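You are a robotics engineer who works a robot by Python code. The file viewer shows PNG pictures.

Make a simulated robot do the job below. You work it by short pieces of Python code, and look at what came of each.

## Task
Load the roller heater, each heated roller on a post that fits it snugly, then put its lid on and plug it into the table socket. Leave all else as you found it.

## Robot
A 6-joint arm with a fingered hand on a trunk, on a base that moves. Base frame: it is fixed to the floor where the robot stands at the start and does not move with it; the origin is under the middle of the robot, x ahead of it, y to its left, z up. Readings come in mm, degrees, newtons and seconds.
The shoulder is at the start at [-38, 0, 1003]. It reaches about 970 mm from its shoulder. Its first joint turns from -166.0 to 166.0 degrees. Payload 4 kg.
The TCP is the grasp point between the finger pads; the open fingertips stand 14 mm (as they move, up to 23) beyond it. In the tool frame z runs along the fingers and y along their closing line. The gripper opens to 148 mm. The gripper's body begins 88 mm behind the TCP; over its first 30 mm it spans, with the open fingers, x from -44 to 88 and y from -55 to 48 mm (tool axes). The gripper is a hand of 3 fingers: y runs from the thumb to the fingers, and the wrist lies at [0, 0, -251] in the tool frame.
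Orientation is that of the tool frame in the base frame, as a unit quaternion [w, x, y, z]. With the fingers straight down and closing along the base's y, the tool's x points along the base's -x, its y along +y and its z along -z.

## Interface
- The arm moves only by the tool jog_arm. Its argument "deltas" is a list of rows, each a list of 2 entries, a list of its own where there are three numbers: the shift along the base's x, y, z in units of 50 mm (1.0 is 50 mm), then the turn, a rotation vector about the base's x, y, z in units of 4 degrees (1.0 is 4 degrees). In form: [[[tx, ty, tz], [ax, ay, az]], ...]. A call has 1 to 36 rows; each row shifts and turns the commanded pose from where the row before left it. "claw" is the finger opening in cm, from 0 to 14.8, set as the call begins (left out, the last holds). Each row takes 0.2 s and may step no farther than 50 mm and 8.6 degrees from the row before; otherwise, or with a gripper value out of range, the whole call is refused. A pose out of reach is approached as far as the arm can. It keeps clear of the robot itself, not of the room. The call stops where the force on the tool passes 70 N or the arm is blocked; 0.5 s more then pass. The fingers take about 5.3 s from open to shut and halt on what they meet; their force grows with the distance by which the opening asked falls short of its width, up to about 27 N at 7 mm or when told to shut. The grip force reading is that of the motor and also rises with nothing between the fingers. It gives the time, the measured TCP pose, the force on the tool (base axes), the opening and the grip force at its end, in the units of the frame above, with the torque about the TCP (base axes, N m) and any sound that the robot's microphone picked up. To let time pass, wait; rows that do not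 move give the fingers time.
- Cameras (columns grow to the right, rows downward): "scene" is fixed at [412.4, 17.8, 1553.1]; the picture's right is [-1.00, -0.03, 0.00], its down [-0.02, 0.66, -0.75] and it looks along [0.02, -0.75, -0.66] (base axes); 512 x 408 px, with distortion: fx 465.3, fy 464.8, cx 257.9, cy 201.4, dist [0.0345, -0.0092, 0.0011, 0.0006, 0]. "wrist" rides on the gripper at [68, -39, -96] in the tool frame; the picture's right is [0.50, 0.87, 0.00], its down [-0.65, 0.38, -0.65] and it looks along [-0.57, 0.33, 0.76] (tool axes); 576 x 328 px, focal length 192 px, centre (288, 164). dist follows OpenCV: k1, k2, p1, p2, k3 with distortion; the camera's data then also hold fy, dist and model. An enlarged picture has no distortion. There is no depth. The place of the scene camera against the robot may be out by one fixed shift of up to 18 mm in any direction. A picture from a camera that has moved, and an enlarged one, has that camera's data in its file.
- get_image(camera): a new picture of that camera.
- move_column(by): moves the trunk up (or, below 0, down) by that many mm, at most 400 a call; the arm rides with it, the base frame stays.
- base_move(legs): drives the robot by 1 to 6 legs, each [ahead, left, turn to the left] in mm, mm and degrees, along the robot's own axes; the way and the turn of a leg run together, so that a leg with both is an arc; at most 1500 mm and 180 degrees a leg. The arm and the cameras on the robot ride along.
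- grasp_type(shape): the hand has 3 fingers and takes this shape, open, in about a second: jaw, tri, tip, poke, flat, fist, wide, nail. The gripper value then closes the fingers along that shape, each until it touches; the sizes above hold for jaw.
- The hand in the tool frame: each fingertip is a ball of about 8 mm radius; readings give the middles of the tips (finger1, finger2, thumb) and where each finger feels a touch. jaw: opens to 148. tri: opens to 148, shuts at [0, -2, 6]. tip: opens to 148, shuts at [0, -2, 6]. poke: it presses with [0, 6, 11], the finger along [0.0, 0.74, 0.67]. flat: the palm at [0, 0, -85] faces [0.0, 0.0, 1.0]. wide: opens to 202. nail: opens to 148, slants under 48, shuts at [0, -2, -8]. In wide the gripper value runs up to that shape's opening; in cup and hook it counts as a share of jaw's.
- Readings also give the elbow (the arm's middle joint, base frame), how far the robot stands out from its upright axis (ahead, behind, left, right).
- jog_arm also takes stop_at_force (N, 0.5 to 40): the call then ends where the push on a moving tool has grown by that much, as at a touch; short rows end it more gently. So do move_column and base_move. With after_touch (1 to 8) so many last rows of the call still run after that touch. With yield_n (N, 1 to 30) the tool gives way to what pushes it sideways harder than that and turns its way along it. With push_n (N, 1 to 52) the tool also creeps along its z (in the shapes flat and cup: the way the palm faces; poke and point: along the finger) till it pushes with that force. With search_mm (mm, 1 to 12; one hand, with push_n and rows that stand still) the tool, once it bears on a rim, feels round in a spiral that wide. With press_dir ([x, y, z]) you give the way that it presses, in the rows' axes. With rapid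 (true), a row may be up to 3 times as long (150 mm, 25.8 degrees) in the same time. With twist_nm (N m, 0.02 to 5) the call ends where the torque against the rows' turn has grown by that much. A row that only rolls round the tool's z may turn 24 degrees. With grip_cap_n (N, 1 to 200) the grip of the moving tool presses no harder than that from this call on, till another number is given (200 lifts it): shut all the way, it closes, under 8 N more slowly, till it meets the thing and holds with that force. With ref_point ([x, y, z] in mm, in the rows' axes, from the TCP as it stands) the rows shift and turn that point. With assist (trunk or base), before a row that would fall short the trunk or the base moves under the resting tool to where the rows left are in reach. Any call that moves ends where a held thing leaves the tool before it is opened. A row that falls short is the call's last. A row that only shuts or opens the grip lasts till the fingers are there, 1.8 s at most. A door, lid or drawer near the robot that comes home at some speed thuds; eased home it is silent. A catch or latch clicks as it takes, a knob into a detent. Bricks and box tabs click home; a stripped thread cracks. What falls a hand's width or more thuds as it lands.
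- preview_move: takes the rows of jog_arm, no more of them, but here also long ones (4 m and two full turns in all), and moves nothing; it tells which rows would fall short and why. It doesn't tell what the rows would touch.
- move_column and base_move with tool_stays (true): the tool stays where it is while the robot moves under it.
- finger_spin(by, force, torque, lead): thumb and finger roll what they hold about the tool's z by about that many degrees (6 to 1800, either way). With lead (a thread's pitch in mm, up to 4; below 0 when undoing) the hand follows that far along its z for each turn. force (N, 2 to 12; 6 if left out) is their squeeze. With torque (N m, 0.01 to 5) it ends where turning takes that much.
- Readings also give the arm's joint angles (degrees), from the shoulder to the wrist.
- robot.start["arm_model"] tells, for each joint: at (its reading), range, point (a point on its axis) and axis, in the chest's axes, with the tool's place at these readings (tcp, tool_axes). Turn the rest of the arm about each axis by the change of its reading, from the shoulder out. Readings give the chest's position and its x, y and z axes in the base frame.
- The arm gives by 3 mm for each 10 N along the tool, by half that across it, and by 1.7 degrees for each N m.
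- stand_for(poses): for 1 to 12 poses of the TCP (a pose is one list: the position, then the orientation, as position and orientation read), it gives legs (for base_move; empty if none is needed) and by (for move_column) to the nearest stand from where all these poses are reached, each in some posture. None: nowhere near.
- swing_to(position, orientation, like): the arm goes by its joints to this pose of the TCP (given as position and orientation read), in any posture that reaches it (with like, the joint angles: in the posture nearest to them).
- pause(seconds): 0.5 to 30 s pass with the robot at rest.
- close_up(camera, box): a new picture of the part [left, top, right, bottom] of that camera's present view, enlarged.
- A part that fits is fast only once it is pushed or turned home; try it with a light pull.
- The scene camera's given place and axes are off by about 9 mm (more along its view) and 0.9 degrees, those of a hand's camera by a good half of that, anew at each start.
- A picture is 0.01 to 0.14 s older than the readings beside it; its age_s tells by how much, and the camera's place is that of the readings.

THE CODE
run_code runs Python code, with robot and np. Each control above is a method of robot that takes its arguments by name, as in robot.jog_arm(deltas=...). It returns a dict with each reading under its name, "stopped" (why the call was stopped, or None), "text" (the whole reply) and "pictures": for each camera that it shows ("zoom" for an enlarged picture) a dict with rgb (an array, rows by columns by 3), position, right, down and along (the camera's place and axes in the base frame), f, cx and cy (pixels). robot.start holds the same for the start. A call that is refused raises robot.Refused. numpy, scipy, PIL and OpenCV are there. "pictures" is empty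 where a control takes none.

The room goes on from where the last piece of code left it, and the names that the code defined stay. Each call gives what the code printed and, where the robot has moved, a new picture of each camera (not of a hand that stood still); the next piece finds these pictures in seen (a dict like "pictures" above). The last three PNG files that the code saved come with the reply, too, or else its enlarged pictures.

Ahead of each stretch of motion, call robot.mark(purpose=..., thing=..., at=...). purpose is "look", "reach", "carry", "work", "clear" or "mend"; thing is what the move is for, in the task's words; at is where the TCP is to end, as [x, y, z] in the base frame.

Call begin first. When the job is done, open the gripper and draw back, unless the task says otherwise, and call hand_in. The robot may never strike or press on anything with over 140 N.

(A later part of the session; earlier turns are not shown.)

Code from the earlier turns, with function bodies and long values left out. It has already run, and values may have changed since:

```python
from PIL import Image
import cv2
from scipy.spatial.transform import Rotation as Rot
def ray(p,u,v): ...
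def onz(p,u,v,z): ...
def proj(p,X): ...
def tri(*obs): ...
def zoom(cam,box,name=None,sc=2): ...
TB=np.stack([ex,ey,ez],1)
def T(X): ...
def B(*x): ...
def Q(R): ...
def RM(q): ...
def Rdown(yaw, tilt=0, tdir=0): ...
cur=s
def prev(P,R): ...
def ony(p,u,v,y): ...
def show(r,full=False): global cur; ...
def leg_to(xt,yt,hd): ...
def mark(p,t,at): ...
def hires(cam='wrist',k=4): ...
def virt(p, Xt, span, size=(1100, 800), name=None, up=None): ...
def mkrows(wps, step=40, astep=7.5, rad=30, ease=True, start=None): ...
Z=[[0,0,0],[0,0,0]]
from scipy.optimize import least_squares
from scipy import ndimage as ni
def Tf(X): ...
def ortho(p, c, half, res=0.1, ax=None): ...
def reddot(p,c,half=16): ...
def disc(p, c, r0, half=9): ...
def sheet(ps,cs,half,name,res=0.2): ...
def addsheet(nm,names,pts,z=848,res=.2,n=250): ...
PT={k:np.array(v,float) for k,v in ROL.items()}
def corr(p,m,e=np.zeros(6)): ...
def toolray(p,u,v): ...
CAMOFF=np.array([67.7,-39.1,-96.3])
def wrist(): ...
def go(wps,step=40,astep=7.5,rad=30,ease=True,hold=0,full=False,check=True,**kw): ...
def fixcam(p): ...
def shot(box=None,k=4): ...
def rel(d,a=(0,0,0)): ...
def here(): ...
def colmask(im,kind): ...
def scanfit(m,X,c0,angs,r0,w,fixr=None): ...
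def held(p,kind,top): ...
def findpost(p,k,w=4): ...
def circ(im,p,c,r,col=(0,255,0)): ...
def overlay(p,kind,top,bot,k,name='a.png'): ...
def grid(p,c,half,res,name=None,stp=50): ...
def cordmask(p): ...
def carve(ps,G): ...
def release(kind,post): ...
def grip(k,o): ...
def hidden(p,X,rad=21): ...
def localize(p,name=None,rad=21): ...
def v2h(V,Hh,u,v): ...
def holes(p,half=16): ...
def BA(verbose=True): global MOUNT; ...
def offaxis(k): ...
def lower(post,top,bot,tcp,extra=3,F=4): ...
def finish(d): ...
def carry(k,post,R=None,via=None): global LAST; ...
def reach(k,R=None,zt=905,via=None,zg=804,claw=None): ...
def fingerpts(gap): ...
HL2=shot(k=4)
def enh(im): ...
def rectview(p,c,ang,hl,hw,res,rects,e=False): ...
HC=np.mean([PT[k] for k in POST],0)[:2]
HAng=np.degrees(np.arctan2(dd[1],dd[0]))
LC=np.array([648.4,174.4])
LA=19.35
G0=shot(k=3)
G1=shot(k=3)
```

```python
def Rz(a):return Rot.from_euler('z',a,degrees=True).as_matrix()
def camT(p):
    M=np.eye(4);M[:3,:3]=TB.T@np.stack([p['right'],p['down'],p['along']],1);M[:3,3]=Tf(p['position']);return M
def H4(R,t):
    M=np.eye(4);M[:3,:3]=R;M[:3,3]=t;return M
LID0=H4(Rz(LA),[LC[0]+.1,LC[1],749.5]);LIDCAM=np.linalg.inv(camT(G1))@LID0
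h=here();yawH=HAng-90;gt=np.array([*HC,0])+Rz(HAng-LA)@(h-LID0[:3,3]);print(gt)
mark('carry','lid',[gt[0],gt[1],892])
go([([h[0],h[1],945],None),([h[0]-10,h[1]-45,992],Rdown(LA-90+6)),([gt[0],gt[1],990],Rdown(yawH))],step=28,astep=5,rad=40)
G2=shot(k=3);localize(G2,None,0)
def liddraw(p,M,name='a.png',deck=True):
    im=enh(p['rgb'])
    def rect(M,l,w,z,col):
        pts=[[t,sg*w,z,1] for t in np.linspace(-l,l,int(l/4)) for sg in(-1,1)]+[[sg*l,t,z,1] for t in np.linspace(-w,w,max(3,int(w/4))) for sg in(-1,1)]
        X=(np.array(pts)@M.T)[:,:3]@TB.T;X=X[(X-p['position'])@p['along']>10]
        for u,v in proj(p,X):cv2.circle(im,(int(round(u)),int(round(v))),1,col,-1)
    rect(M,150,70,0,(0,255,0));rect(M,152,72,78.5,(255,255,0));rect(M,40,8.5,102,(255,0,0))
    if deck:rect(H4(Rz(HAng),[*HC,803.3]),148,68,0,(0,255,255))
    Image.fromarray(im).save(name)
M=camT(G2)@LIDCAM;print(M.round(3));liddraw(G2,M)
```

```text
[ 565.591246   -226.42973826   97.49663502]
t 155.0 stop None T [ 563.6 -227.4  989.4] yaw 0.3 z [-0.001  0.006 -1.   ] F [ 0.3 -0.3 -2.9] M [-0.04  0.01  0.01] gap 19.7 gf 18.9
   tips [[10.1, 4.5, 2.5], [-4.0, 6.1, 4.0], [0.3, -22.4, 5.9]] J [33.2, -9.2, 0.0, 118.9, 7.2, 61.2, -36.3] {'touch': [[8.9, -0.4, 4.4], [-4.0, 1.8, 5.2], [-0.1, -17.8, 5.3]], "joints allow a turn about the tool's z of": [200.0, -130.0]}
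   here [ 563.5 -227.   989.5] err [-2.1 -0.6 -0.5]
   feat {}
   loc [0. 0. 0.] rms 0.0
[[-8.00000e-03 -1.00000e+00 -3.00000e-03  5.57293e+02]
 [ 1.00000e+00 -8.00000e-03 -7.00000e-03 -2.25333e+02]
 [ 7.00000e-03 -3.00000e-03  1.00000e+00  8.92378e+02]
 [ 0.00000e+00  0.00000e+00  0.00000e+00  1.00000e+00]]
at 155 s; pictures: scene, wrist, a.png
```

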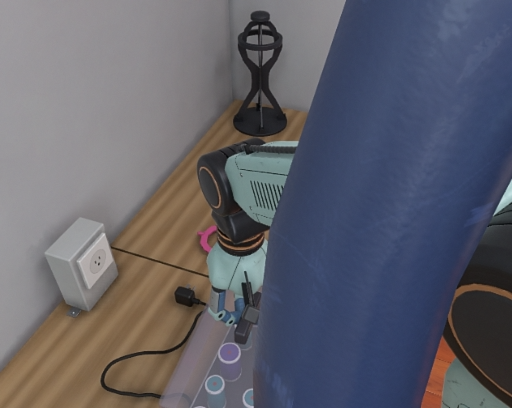

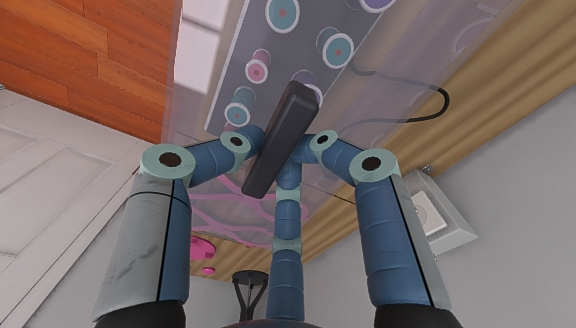

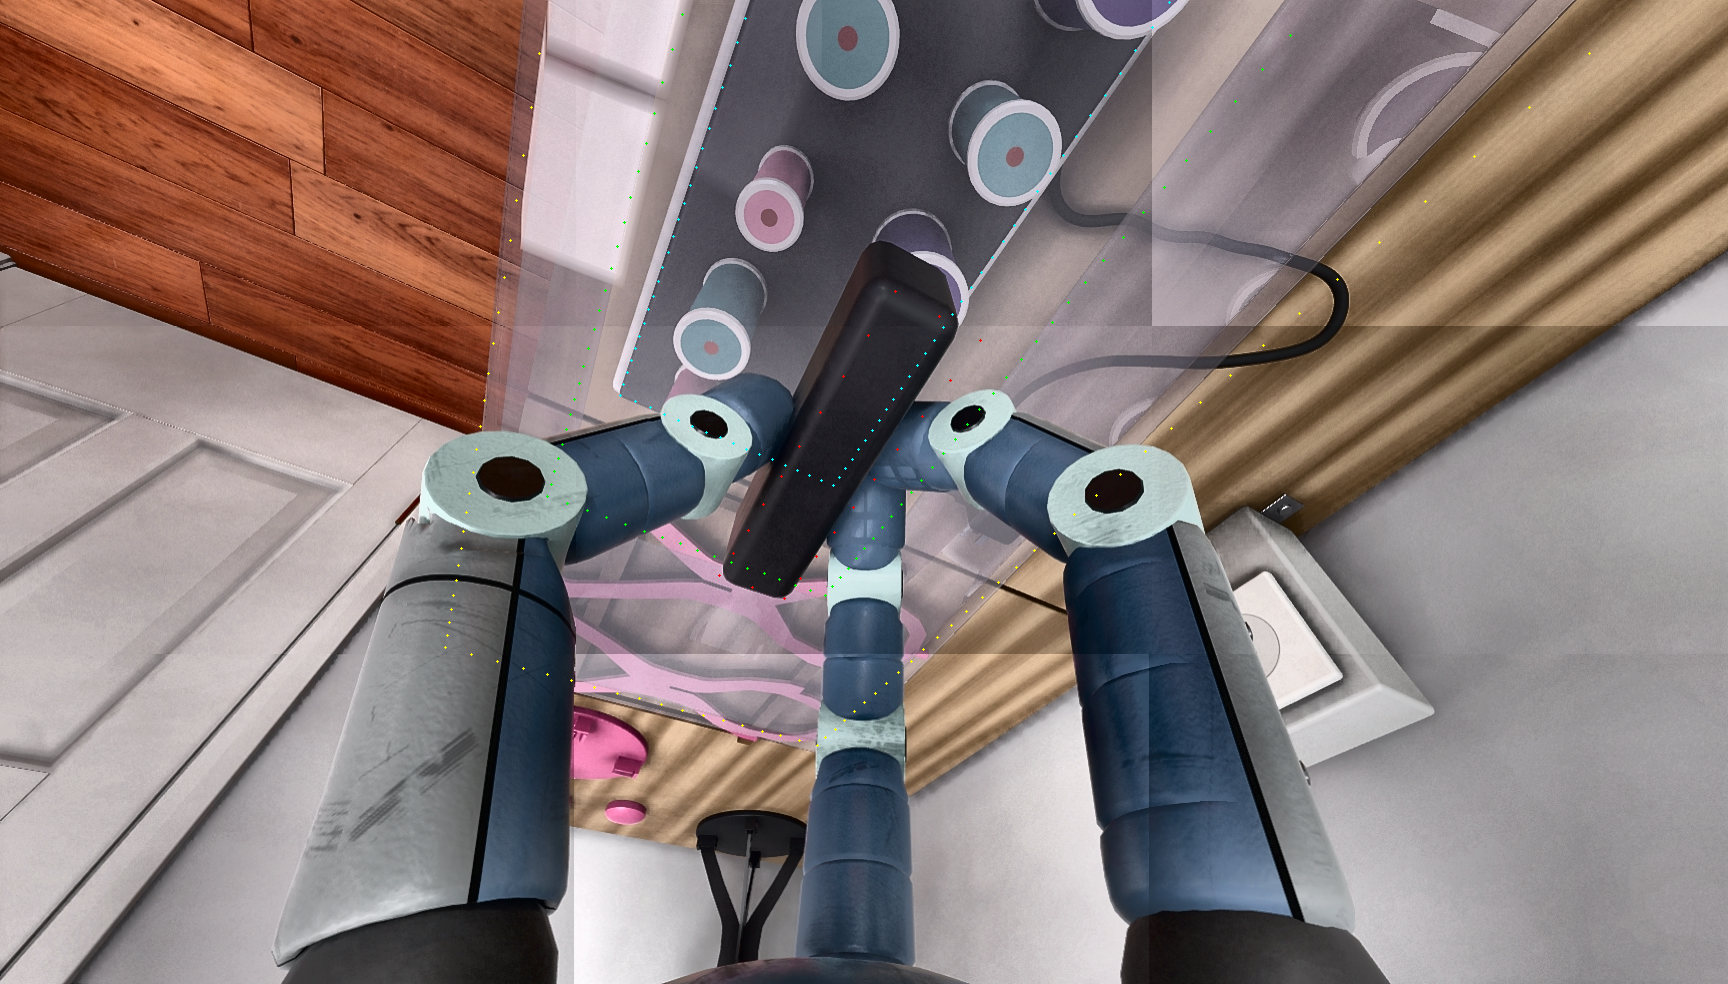

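```python
EDG={'tl':([0,72,78.5],[1,0,0]),'tr':([0,-72,78.5],[1,0,0]),'te':([-152.3,0,78.5],[0,1,0]),'bl':([0,70.5,0],[1,0,0]),'br':([0,-70.7,0],[1,0,0])}
def fitlid(p,M0,pts):
    cam=Tf(p['position']);piv=M0@[0,0,93,1]
    def mk(x):
        R=Rot.from_rotvec(np.radians(x[3:])).as_matrix();return H4(R,piv[:3]-R@piv[:3]+x[:3])@M0
    ds={k:[Tf(ray(p,*uv)[1]) for uv in v] for k,v in pts.items()}
    def f(x):
        M=mk(x);r=[]
        for k,v in ds.items():
            a=(M@[*EDG[k][0],1])[:3];d=M[:3,:3]@EDG[k][1];n=np.cross(a-cam,d);n/=np.linalg.norm(n)
            r+=[q@n*p['f']/1. for q in v]
        return np.r_[r,x[:3]/1.5,x[3:]/6]
    so=least_squares(f,np.zeros(6),loss='soft_l1');M=mk(so.x)
    print('fit',so.x.round(2),'rms',np.sqrt((so.fun[:-6]**2).mean()).round(2),'centre',M[:3,3].round(1),'ypr',Rot.from_matrix(M[:3,:3]).as_euler('ZYX',degrees=True).round(2));return M
def lidview(p,M,name='a.png',res=.25):
    ims=[]
    for z,(l,w) in((0,(150,70.6)),(78.5,(152.3,72))):
        gu=np.arange(-165,165.01,res);gv=np.arange(-80,80.01,res);X=M[:3,3]+M[:3,2]*z+gu[None,:,None]*M[:3,0]-gv[:,None,None]*M[:3,1]
        uv=proj(p,X@TB.T).astype(np.float32);im=enh(cv2.remap(p['rgb'],uv[...,0],uv[...,1],cv2.INTER_CUBIC))
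        for t in np.arange(-l,l+.1,l/12):
            for sg in(-1,1):cv2.circle(im,(int(round((t+165)/res)),int(round((sg*w+80)/res))),1,(0,255,0),-1)
        for t in np.arange(-w,w+.1,w/6):cv2.circle(im,(int(round((165-l)/res)),int(round((t+80)/res))),1,(0,255,0),-1)
        ims.append(im)
    Image.fromarray(np.vstack(ims)).save(name)
pts={'tl':[(527,0),(507,200),(485,410)],'tr':[(1571,0),(1330,250),(1150,440),(1000,592),(910,682)],'te':[(580,693),(700,722),(810,749)],'bl':[(591,390)],'br':[(1272,0),(1150,168),(1010,360)]}
M2=fitlid(G2,M,pts);lidview(G2,M2)
```

```text
fit [ 0.8   0.96  0.92 -1.25  1.32  3.79] rms 2.74 centre [ 556.  -226.4  893.3] ypr [94.25  0.82  1.2 ]
at 155 s; pictures: a.png
```

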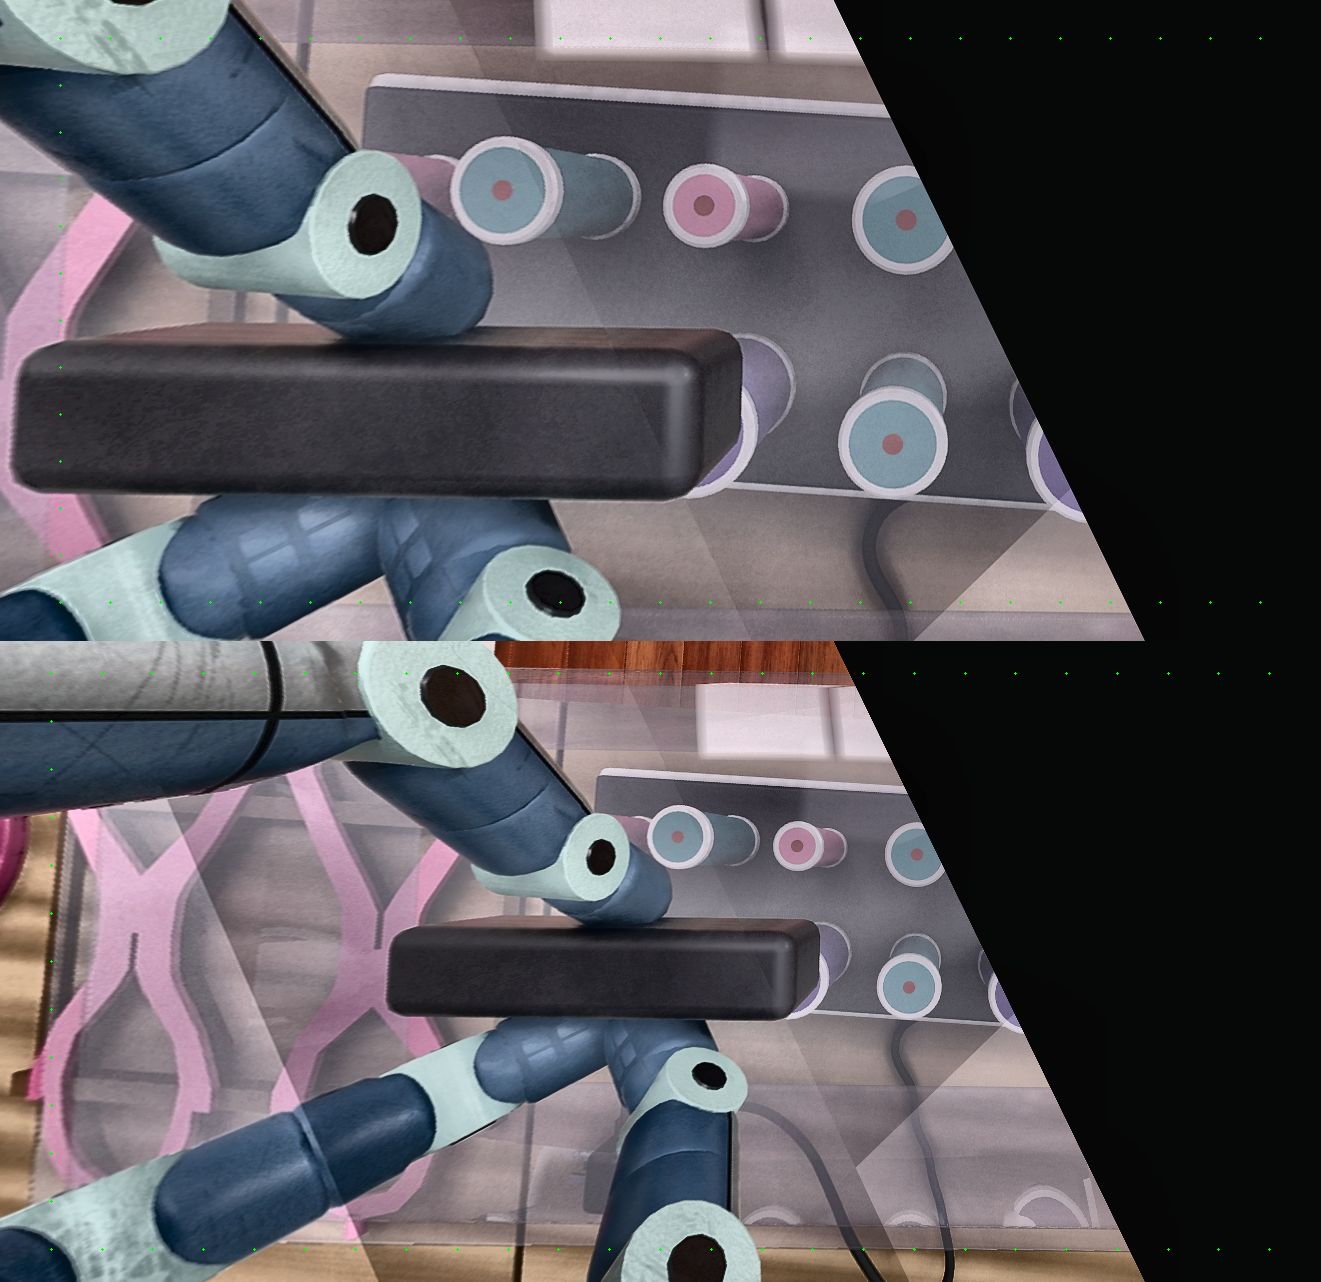

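```python
def fromview(p,M,pts,res=.25):
    out={}
    for k,v in pts.items():
        out[k]=[proj(p,B(M[:3,3]+M[:3,2]*(78.5 if y>640 else 0)+(x*res-165)*M[:3,0]-((y%641)*res-80)*M[:3,1])) for x,y in v]
    return out
def fitlid(p,M0,pts):
    cam=Tf(p['position']);piv=M0@[0,0,93,1]
    def mk(x):
        R=Rot.from_rotvec(np.radians(x[3:])).as_matrix();return H4(R,piv[:3]-R@piv[:3]+x[:3])@M0
    ds={k:[Tf(ray(p,*uv)[1]) for uv in v] for k,v in pts.items()}
    def f(x):
        M=mk(x);r=[]
        for k,v in ds.items():
            a=(M@[*EDG[k][0],1])[:3];d=M[:3,:3]@EDG[k][1];n=np.cross(a-cam,d);n/=np.linalg.norm(n)
            r+=[q@n*p['f']/1. for q in v]
        return np.r_[r,x[:3]/3,x[3:]/10]
    so=least_squares(f,np.zeros(6));M=mk(so.x);print(so.fun.round(1))
    print('fit',so.x.round(2),'rms',np.sqrt((so.fun[:-6]**2).mean()).round(2),'centre',M[:3,3].round(1),'ypr',Rot.from_matrix(M[:3,:3]).as_euler('ZYX',degrees=True).round(2));return M
pts2=fromview(G2,M2,{'te':[(68,812),(50,1000),(31,1195)],'tl':[(510,668),(840,672)],'tr':[(310,1243),(600,1246),(1120,1252)],'bl':[(320,42),(500,45)],'br':[(340,603),(700,609),(1100,612)]})
M3=fitlid(G2,M,pts2);lidview(G2,M3);lidview(G1,LID0,'b.png')
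```

```text
[ 0.7 -0.  -0.8 -0.8  0.2  0.5  0.4  0.6  0.4  1.3 -1.4 -0.4 -1.1 -0.6
 -0.3 -0.  -0.1 -0.1  0.3]
fit [-1.8  -1.03 -0.09 -1.06 -0.83  3.25] rms 0.77 centre [ 556.9 -228.   892.3] ypr [93.7   0.71 -0.96]
at 155 s; pictures: a.png, b.png
```

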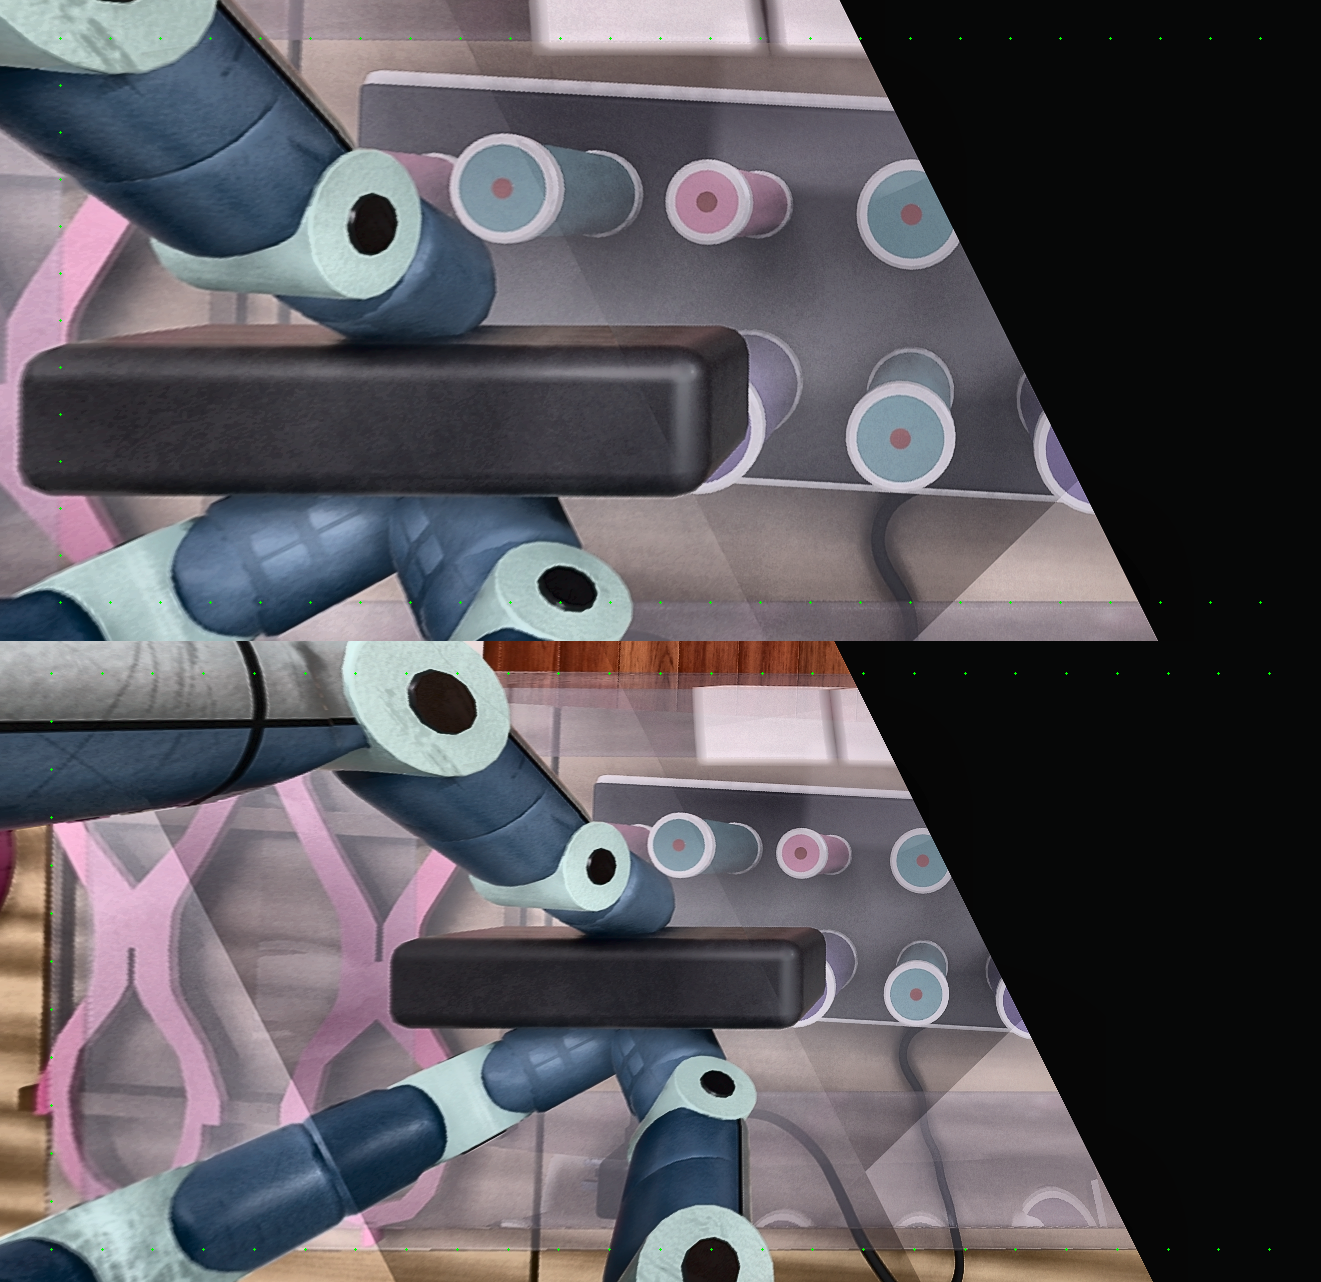

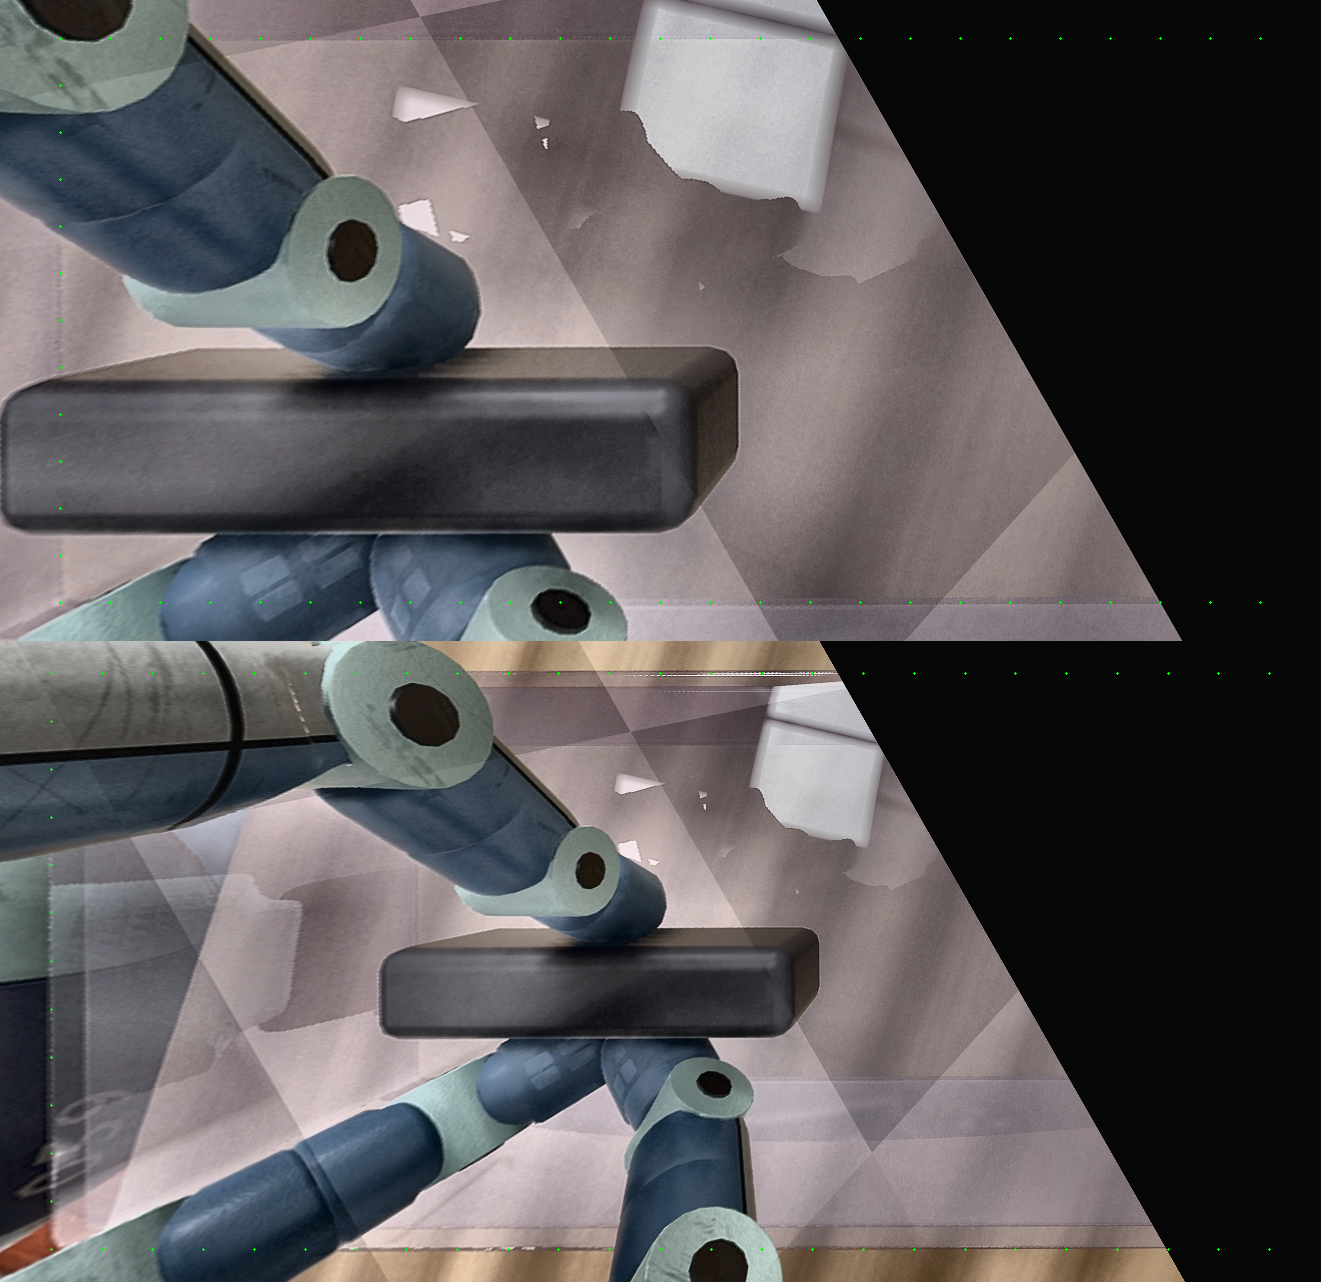

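```python
def dot2(p,c):
    im,X=ortho(p,c,7,.2);im=ni.gaussian_filter(im.astype(float),(1,1,0));m=im[...,0]-im[...,1]>8;lab,n=ni.label(m)
    for i in range(1,n+1):
        if 18<(lab==i).sum()*.04<40:return X[lab==i].mean(0)
def loc2(p):
    ob=[(k,dot2(p,PT[k])) for k in('onmed2','onmed3','onmed4','onmed1')];ob=[o for o in ob if o[1] is not None];cam=Tf(p['position'])
    print({k:(P-PT[k])[:2].round(1).tolist() for k,P in ob})
    def f(e):
        r=[e/1.]
        for k,P in ob:
            a=P-cam;b=PT[k]-cam-e;D=np.linalg.norm(b);r.append((a/np.linalg.norm(a)-b/D)*D/.4)
        return np.concatenate(r)
    e=least_squares(f,np.zeros(3)).x;print('loc',e.round(2));return e
def moveobj(M,Mg):
    D=Mg@np.linalg.inv(M);return (D@[*here(),1])[:3],TB@D[:3,:3]@TB.T@RM(cur['orientation'])
e=loc2(G2);LIDCAM=np.linalg.inv(camT(G2))@M3;M3[:3,3]+=e
P,R=moveobj(M3,H4(Rz(HAng),[*HC,811.5]))
go([([P[0],P[1],P[2]+55],R),(P,None)],step=15,astep=2.5)
G3=shot(k=3);G3['position']=G3['position']+B(loc2(G3));M4=camT(G3)@LIDCAM;print(M4[:3,3],Rot.from_matrix(M4[:3,:3]).as_euler('ZYX',degrees=True));lidview(G3,M4);liddraw(G3,M4,'b.png')
```

```text
{'onmed2': [-0.7, -0.3], 'onmed3': [-0.6, -0.5], 'onmed4': [-0.5, -0.4]}
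loc [0.54 0.4  0.06]
t 156.9 stop None T [ 567.2 -228.3  908.5] yaw -2.6 z [-0.019  0.014 -1.   ] F [ 0.4 -0.2 -3.4] M [-0.02 -0.05  0.03] gap 19.9 gf 18.4
   tips [[8.7, 4.4, 2.9], [-4.0, 6.1, 4.0], [0.3, -22.4, 5.9]] J [31.4, -1.5, 0.0, 124.8, 8.0, 48.6, -33.4] {'touch': [[9.1, -0.3, 5.5], [-4.0, 0.9, 4.8], [0.2, -18.5, 6.3]], "joints allow a turn about the tool's z of": [200.0, -140.0]}
   here [ 567.4 -226.7  908.9] err [0.8 0.1 0.4]
{'onmed3': [-0.4, 1.3], 'onmed4': [-0.6, 1.4]}
loc [ 0.51 -1.29 -0.06]
[ 559.27163627 -226.69593115  811.99038086] [90.62062119  0.19189593  0.16294508]
at 157 s; pictures: scene, wrist, a.png, b.png
```

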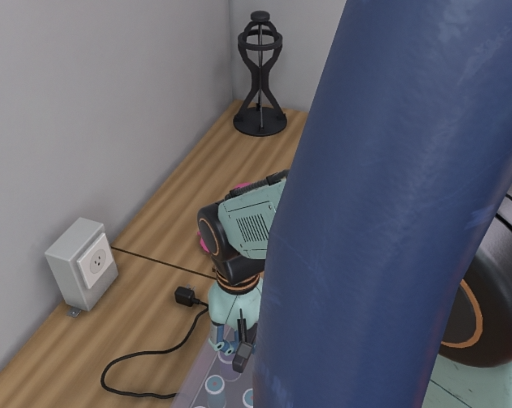

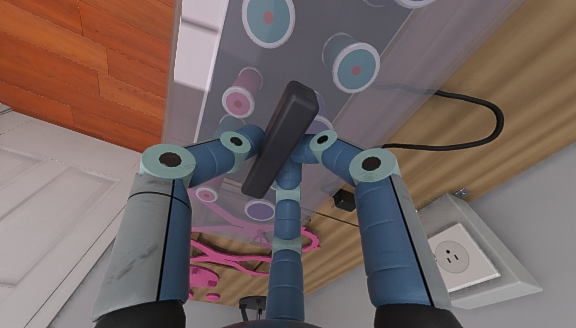

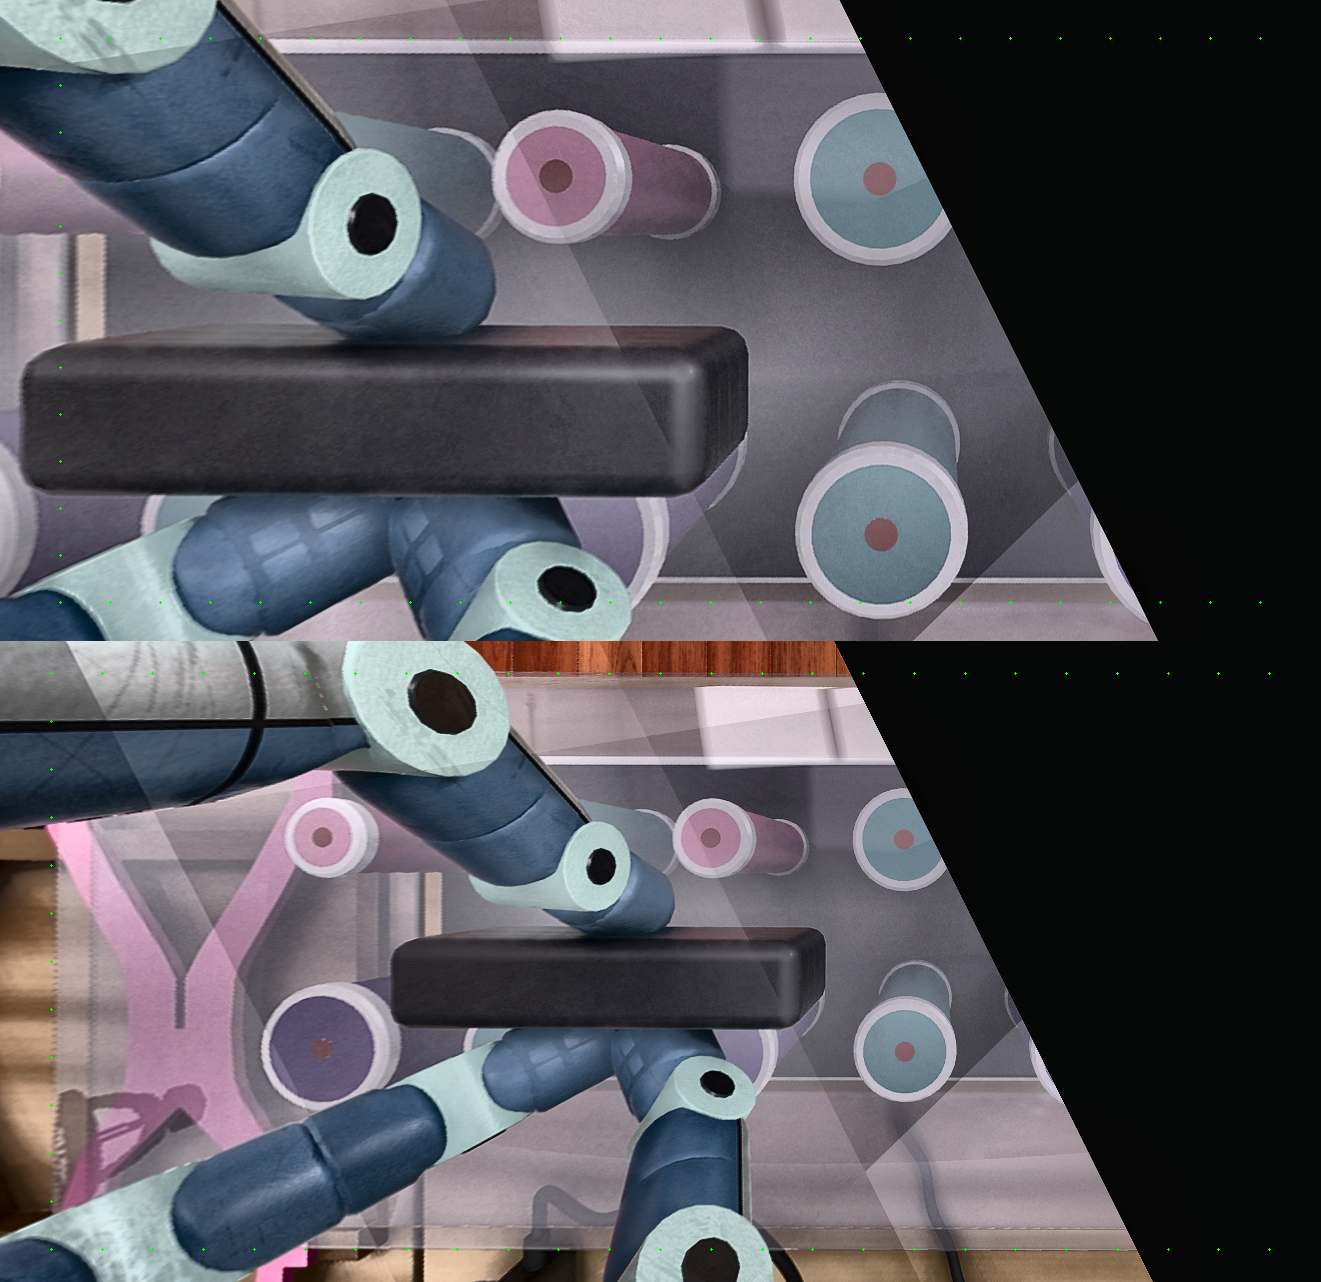

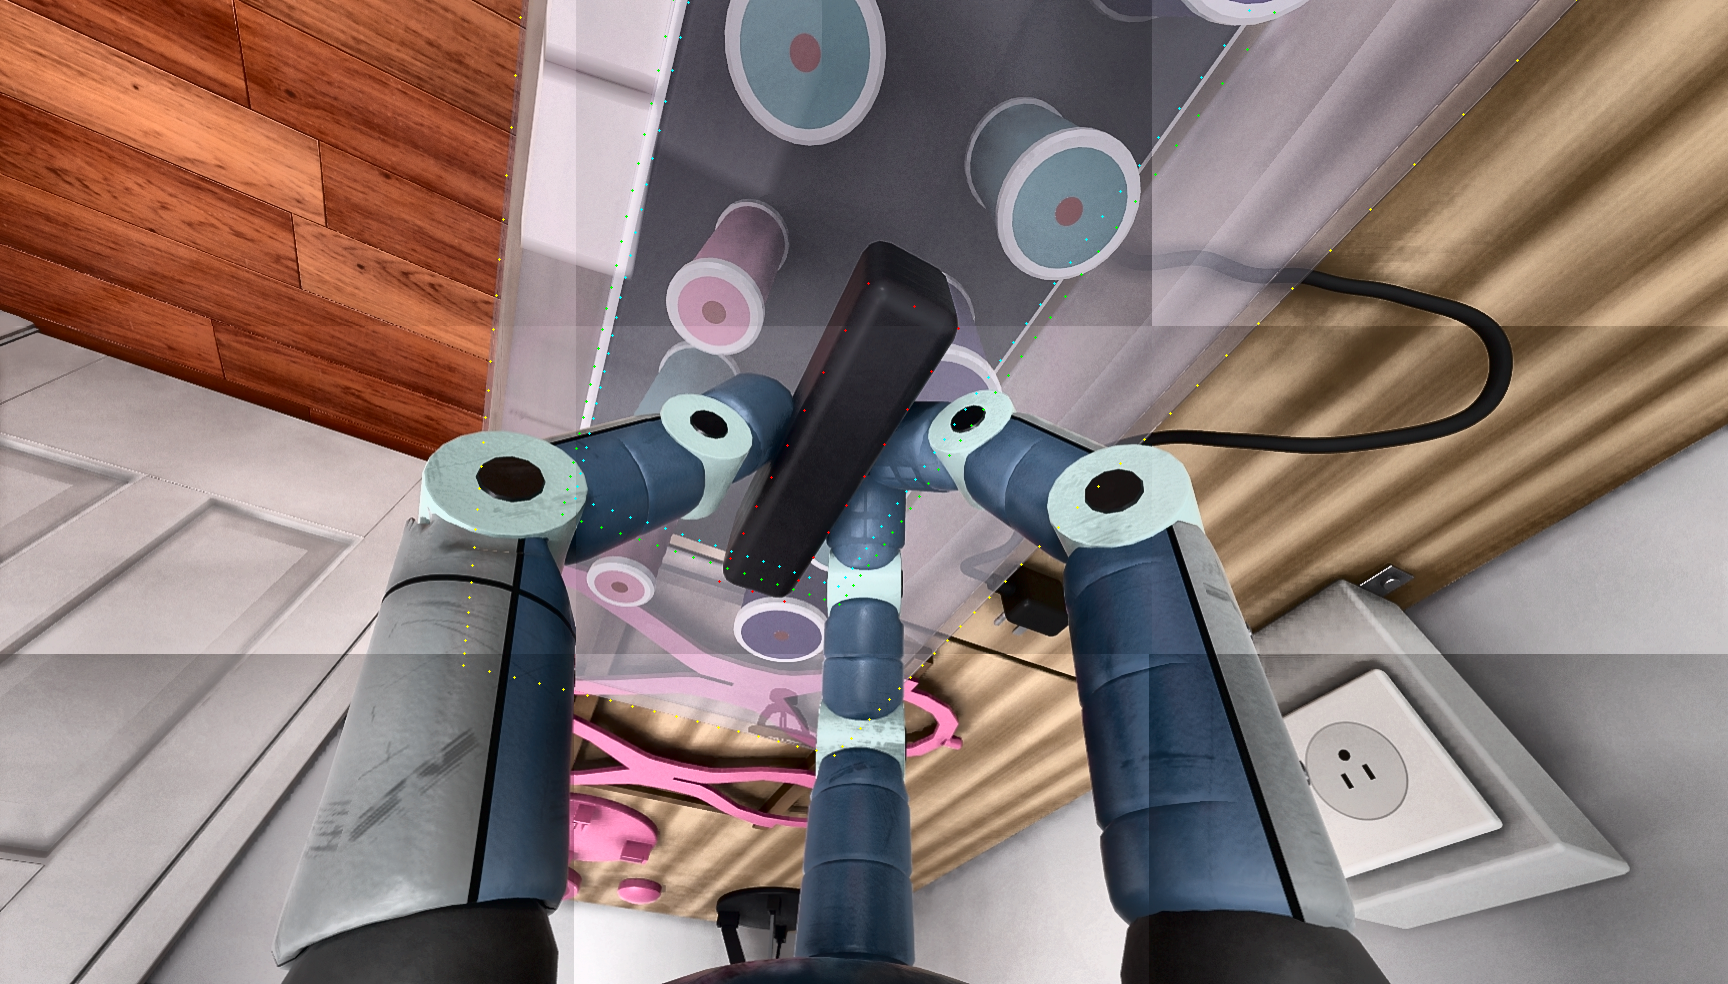

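```python
z0=here()[2]
r=show(robot.jog_arm(deltas=[rel([-.4,.8,-2])]+[rel([0,0,-3])]*7,stop_at_force=7),True)
print('lid bottom at',M4[2,3]-(z0-here()[2]))
G4=shot(k=3);G4['position']=G4['position']+B(loc2(G4));M5=camT(G4)@LIDCAM;print(M5[:3,3],Rot.from_matrix(M5[:3,:3]).as_euler('ZYX',degrees=True));lidview(G4,M5)
im,X=ortho(HL2,[557,-77.9,790],80,.16,([1,0,0],[0,0,-1]));Image.fromarray(im[200:800]).save('b.png')
zoom('scene',[140,290,280,408],'c.png');
```

```text
t 159.0 stop stopped in row 8: the force on the tool changed by as much as was asked; the commanded pose now lies on the row's line, as far along as the tool got T [ 566.9 -227.1  894.2] yaw -2.5 z [-0.018  0.013 -1.   ] F [ 0.1 -3.8 -2.6] M [-0.01 -0.03  0.06] gap 19.9 gf 18.2
   tips [[8.7, 4.4, 2.9], [-4.0, 6.1, 4.0], [0.3, -22.4, 5.9]] J [31.1, 0.0, 0.0, 126.0, 8.2, 46.0, -33.5] {'touch': [[8.1, -0.2, 5.0], [-4.1, 0.9, 5.1], [-0.1, -18.0, 5.7]], "joints allow a turn about the tool's z of": [200.0, -140.0], 'stopped in row 8': "the force on the tool changed by as much as was asked; the commanded pose now lies on the row's line, as far along as the tool got"}
t: 159.0
position: [460.4, -401.2, 894.2]
orientation: [-0.011, 0.828, 0.561, 0.0]
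ft_force: [-1.2, -3.6, -2.6]
ft_torque: [-0.02, -0.03, 0.06]
finger_gap: 19.9
gripper_force: 18.2
shape: jaw
fingertips: [[8.7, 4.4, 2.9], [-4.0, 6.1, 4.0], [0.3, -22.4, 5.9]]
touch: [[8.1, -0.2, 5.0], [-4.1, 0.9, 5.1], [-0.1, -18.0, 5.7]]
joint angles: [31.1, 0.0, 0.0, 126.0, 8.2, 46.0, -33.5]
elbow: [306.0, -186.0, 1364.5]
joints allow a turn about the tool's z of: [200.0, -140.0]
trunk travel left (down, up): [-152.0, 164.0]
robot x, y, heading: [253.2, -146.5, -19.1]
stands out: [347.0, 315.0, 361.0, 260.0]
chest position: [186.6, -125.0, 1009.8]
chest axes: [[0.9276, -0.3186, -0.1953], [0.3249, 0.9457, 0.0004], [0.1846, -0.0638, 0.9807]]
stopped in row 8: the force on the tool changed by as much as was asked; the commanded pose now lies on the row's line, as far along as the tool got
lid bottom at 796.8085904859049
{'onmed3': [0.2, -0.1], 'onmed4': [0.4, -0.1]}
loc [-0.32  0.12  0.18]
[ 559.18938727 -226.799216    795.95515112] [90.84084533  0.13590088  0.20069524]
at 159 s; pictures: scene, wrist, a.png, b.png, c.png
```

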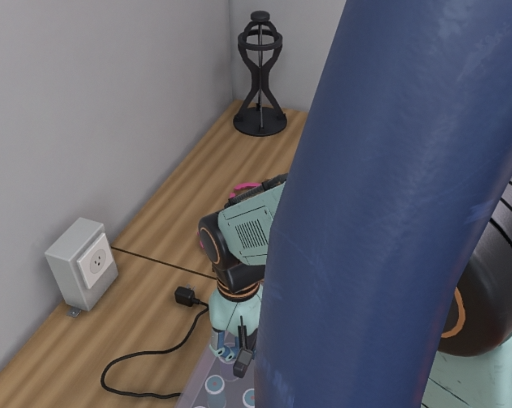

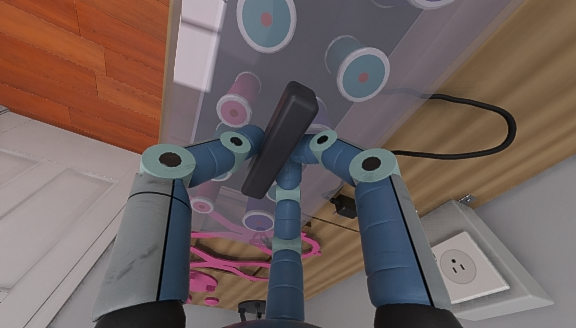

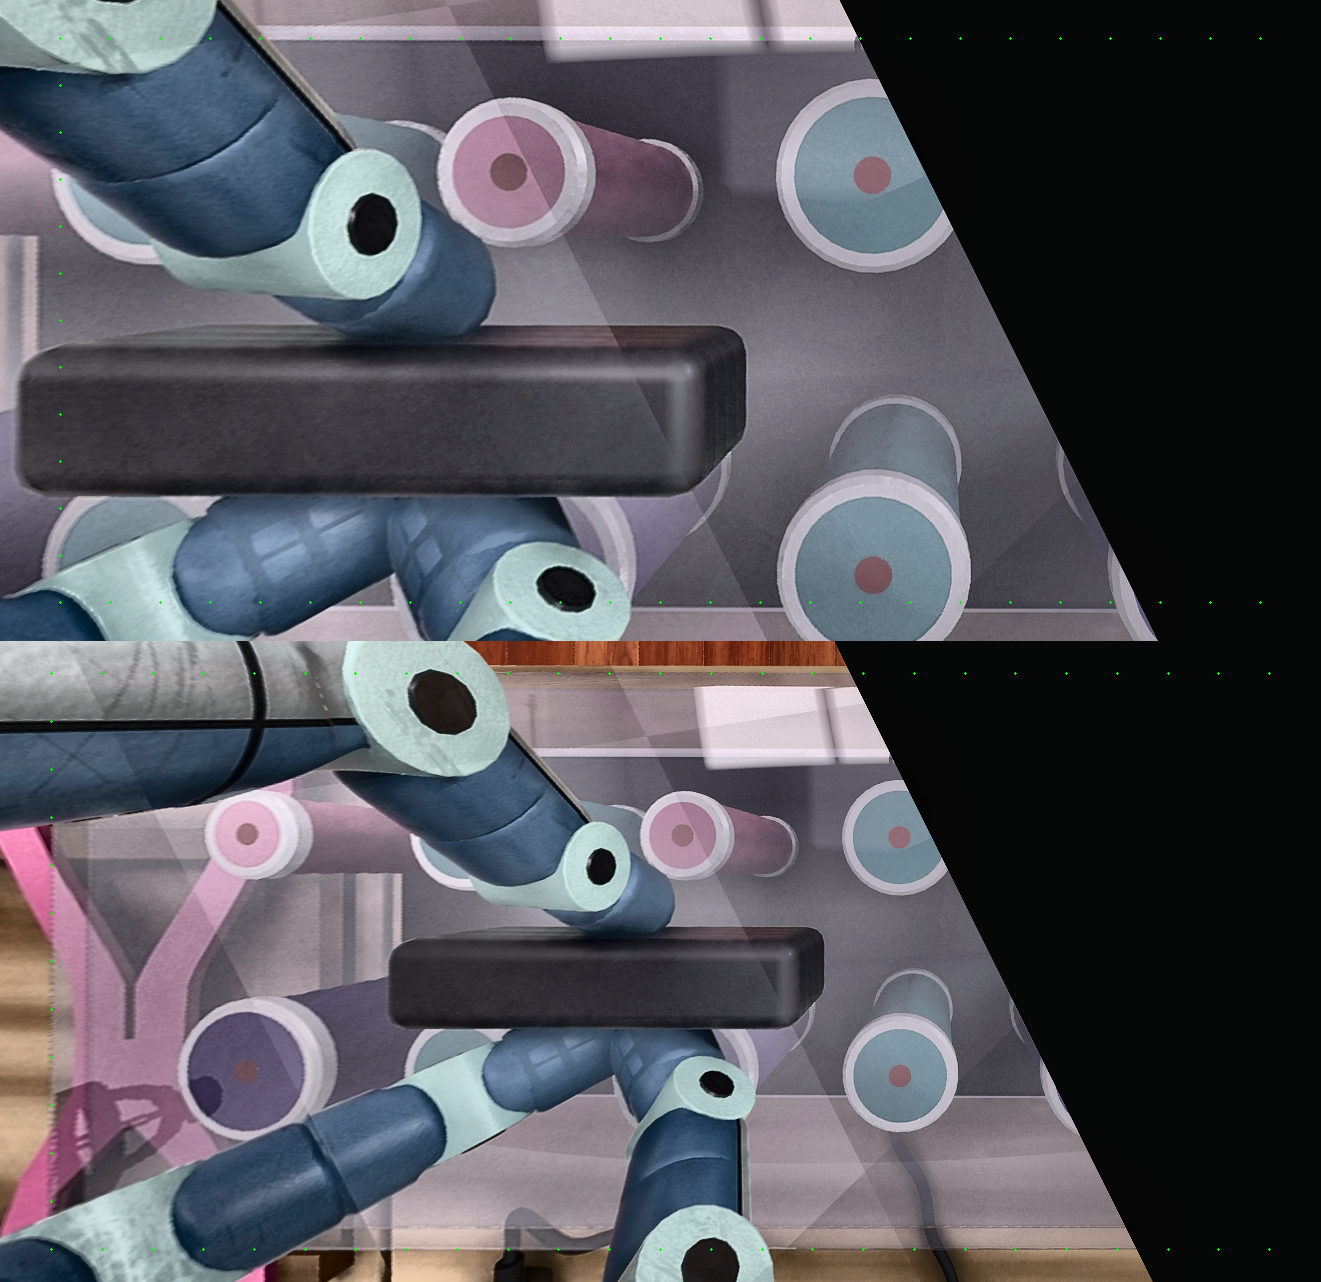

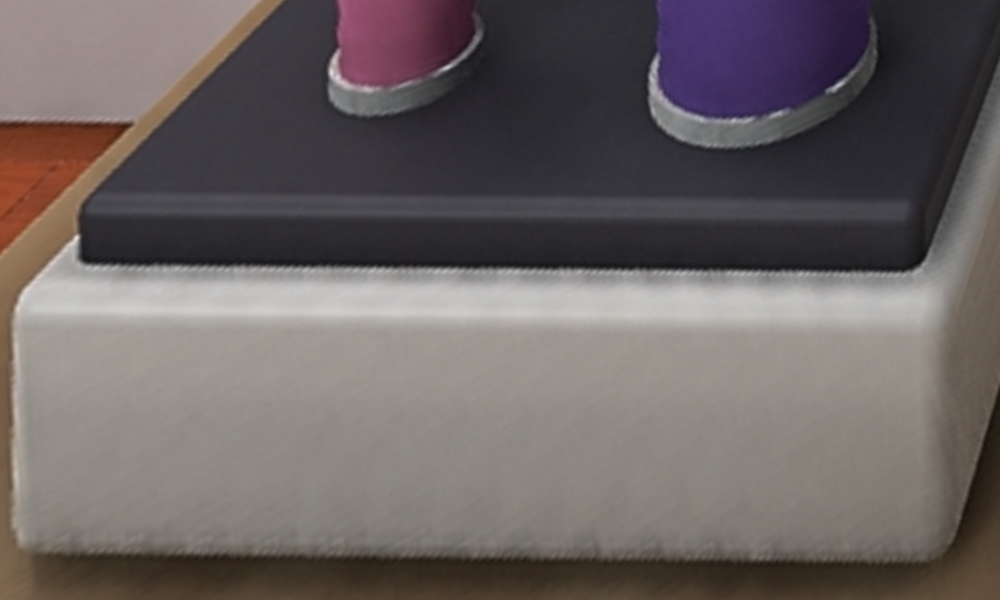

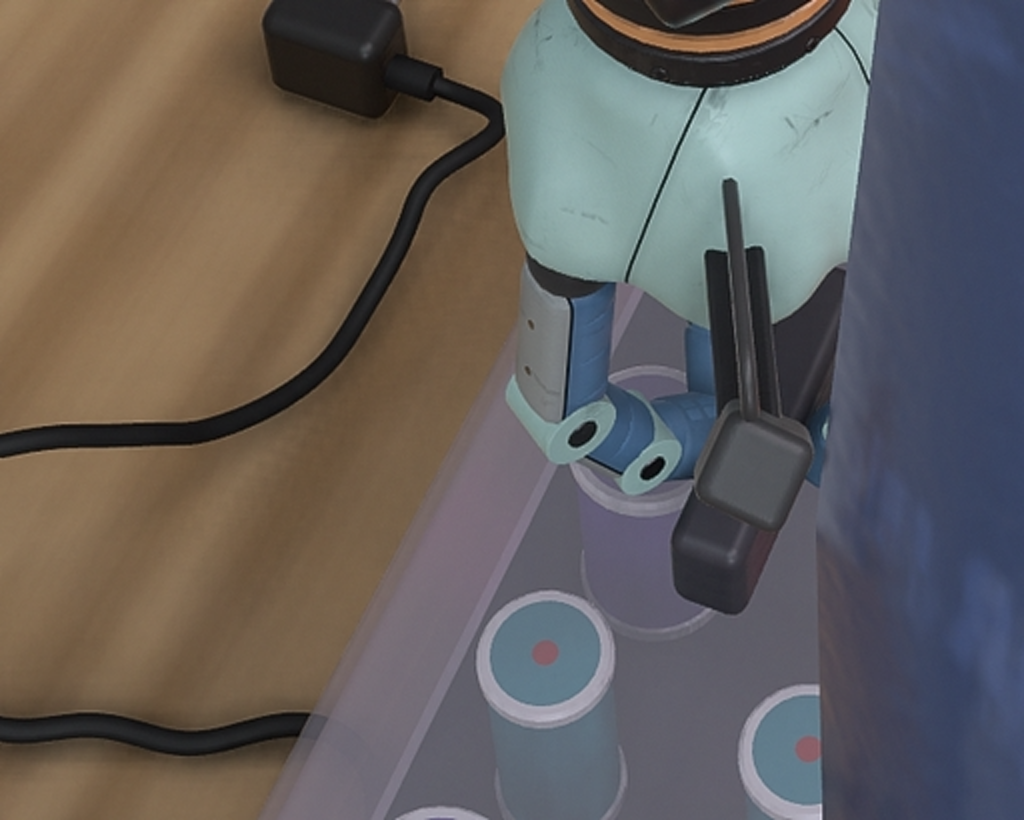

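```python
r=show(robot.jog_arm(deltas=[rel([0,-.7,-1.5]),rel([0,0,-1.5]),rel([0,0,-1.5]),Z,Z],stop_at_force=14))
G5=shot(k=3);G5['position']=G5['position']+B(loc2(G5));M6=camT(G5)@LIDCAM;print(M6[:3,3],Rot.from_matrix(M6[:3,:3]).as_euler('ZYX',degrees=True));lidview(G5,H4(Rz(HAng),[*HC,794.5]))
```

```text
t 160.1 stop None T [ 567.7 -227.5  892.6] yaw -2.5 z [-0.018  0.013 -1.   ] F [ 1.4 -4.9  4.4] M [-0.02  0.02  0.04] gap 19.6 gf 18.0
   tips [[8.7, 4.4, 2.9], [-4.0, 6.1, 4.0], [0.3, -22.4, 5.9]] J [31.1, 0.1, 0.0, 126.1, 8.2, 45.6, -33.6] {'mean force': [-1.22, -5.47, 5.02], 'touch': [[7.8, 1.2, 5.4], [-3.9, 1.6, 4.9], [0.0, -18.5, 6.5]], "joints allow a turn about the tool's z of": [200.0, -140.0]}
{'onmed3': [-1.0, -0.4], 'onmed4': [-0.4, -0.3]}
loc [0.56 0.36 0.56]
[ 559.20742893 -227.39651938  794.23341707] [9.07690027e+01 1.96105648e-01 8.77573004e-02]
at 160 s; pictures: scene, wrist, a.png
```

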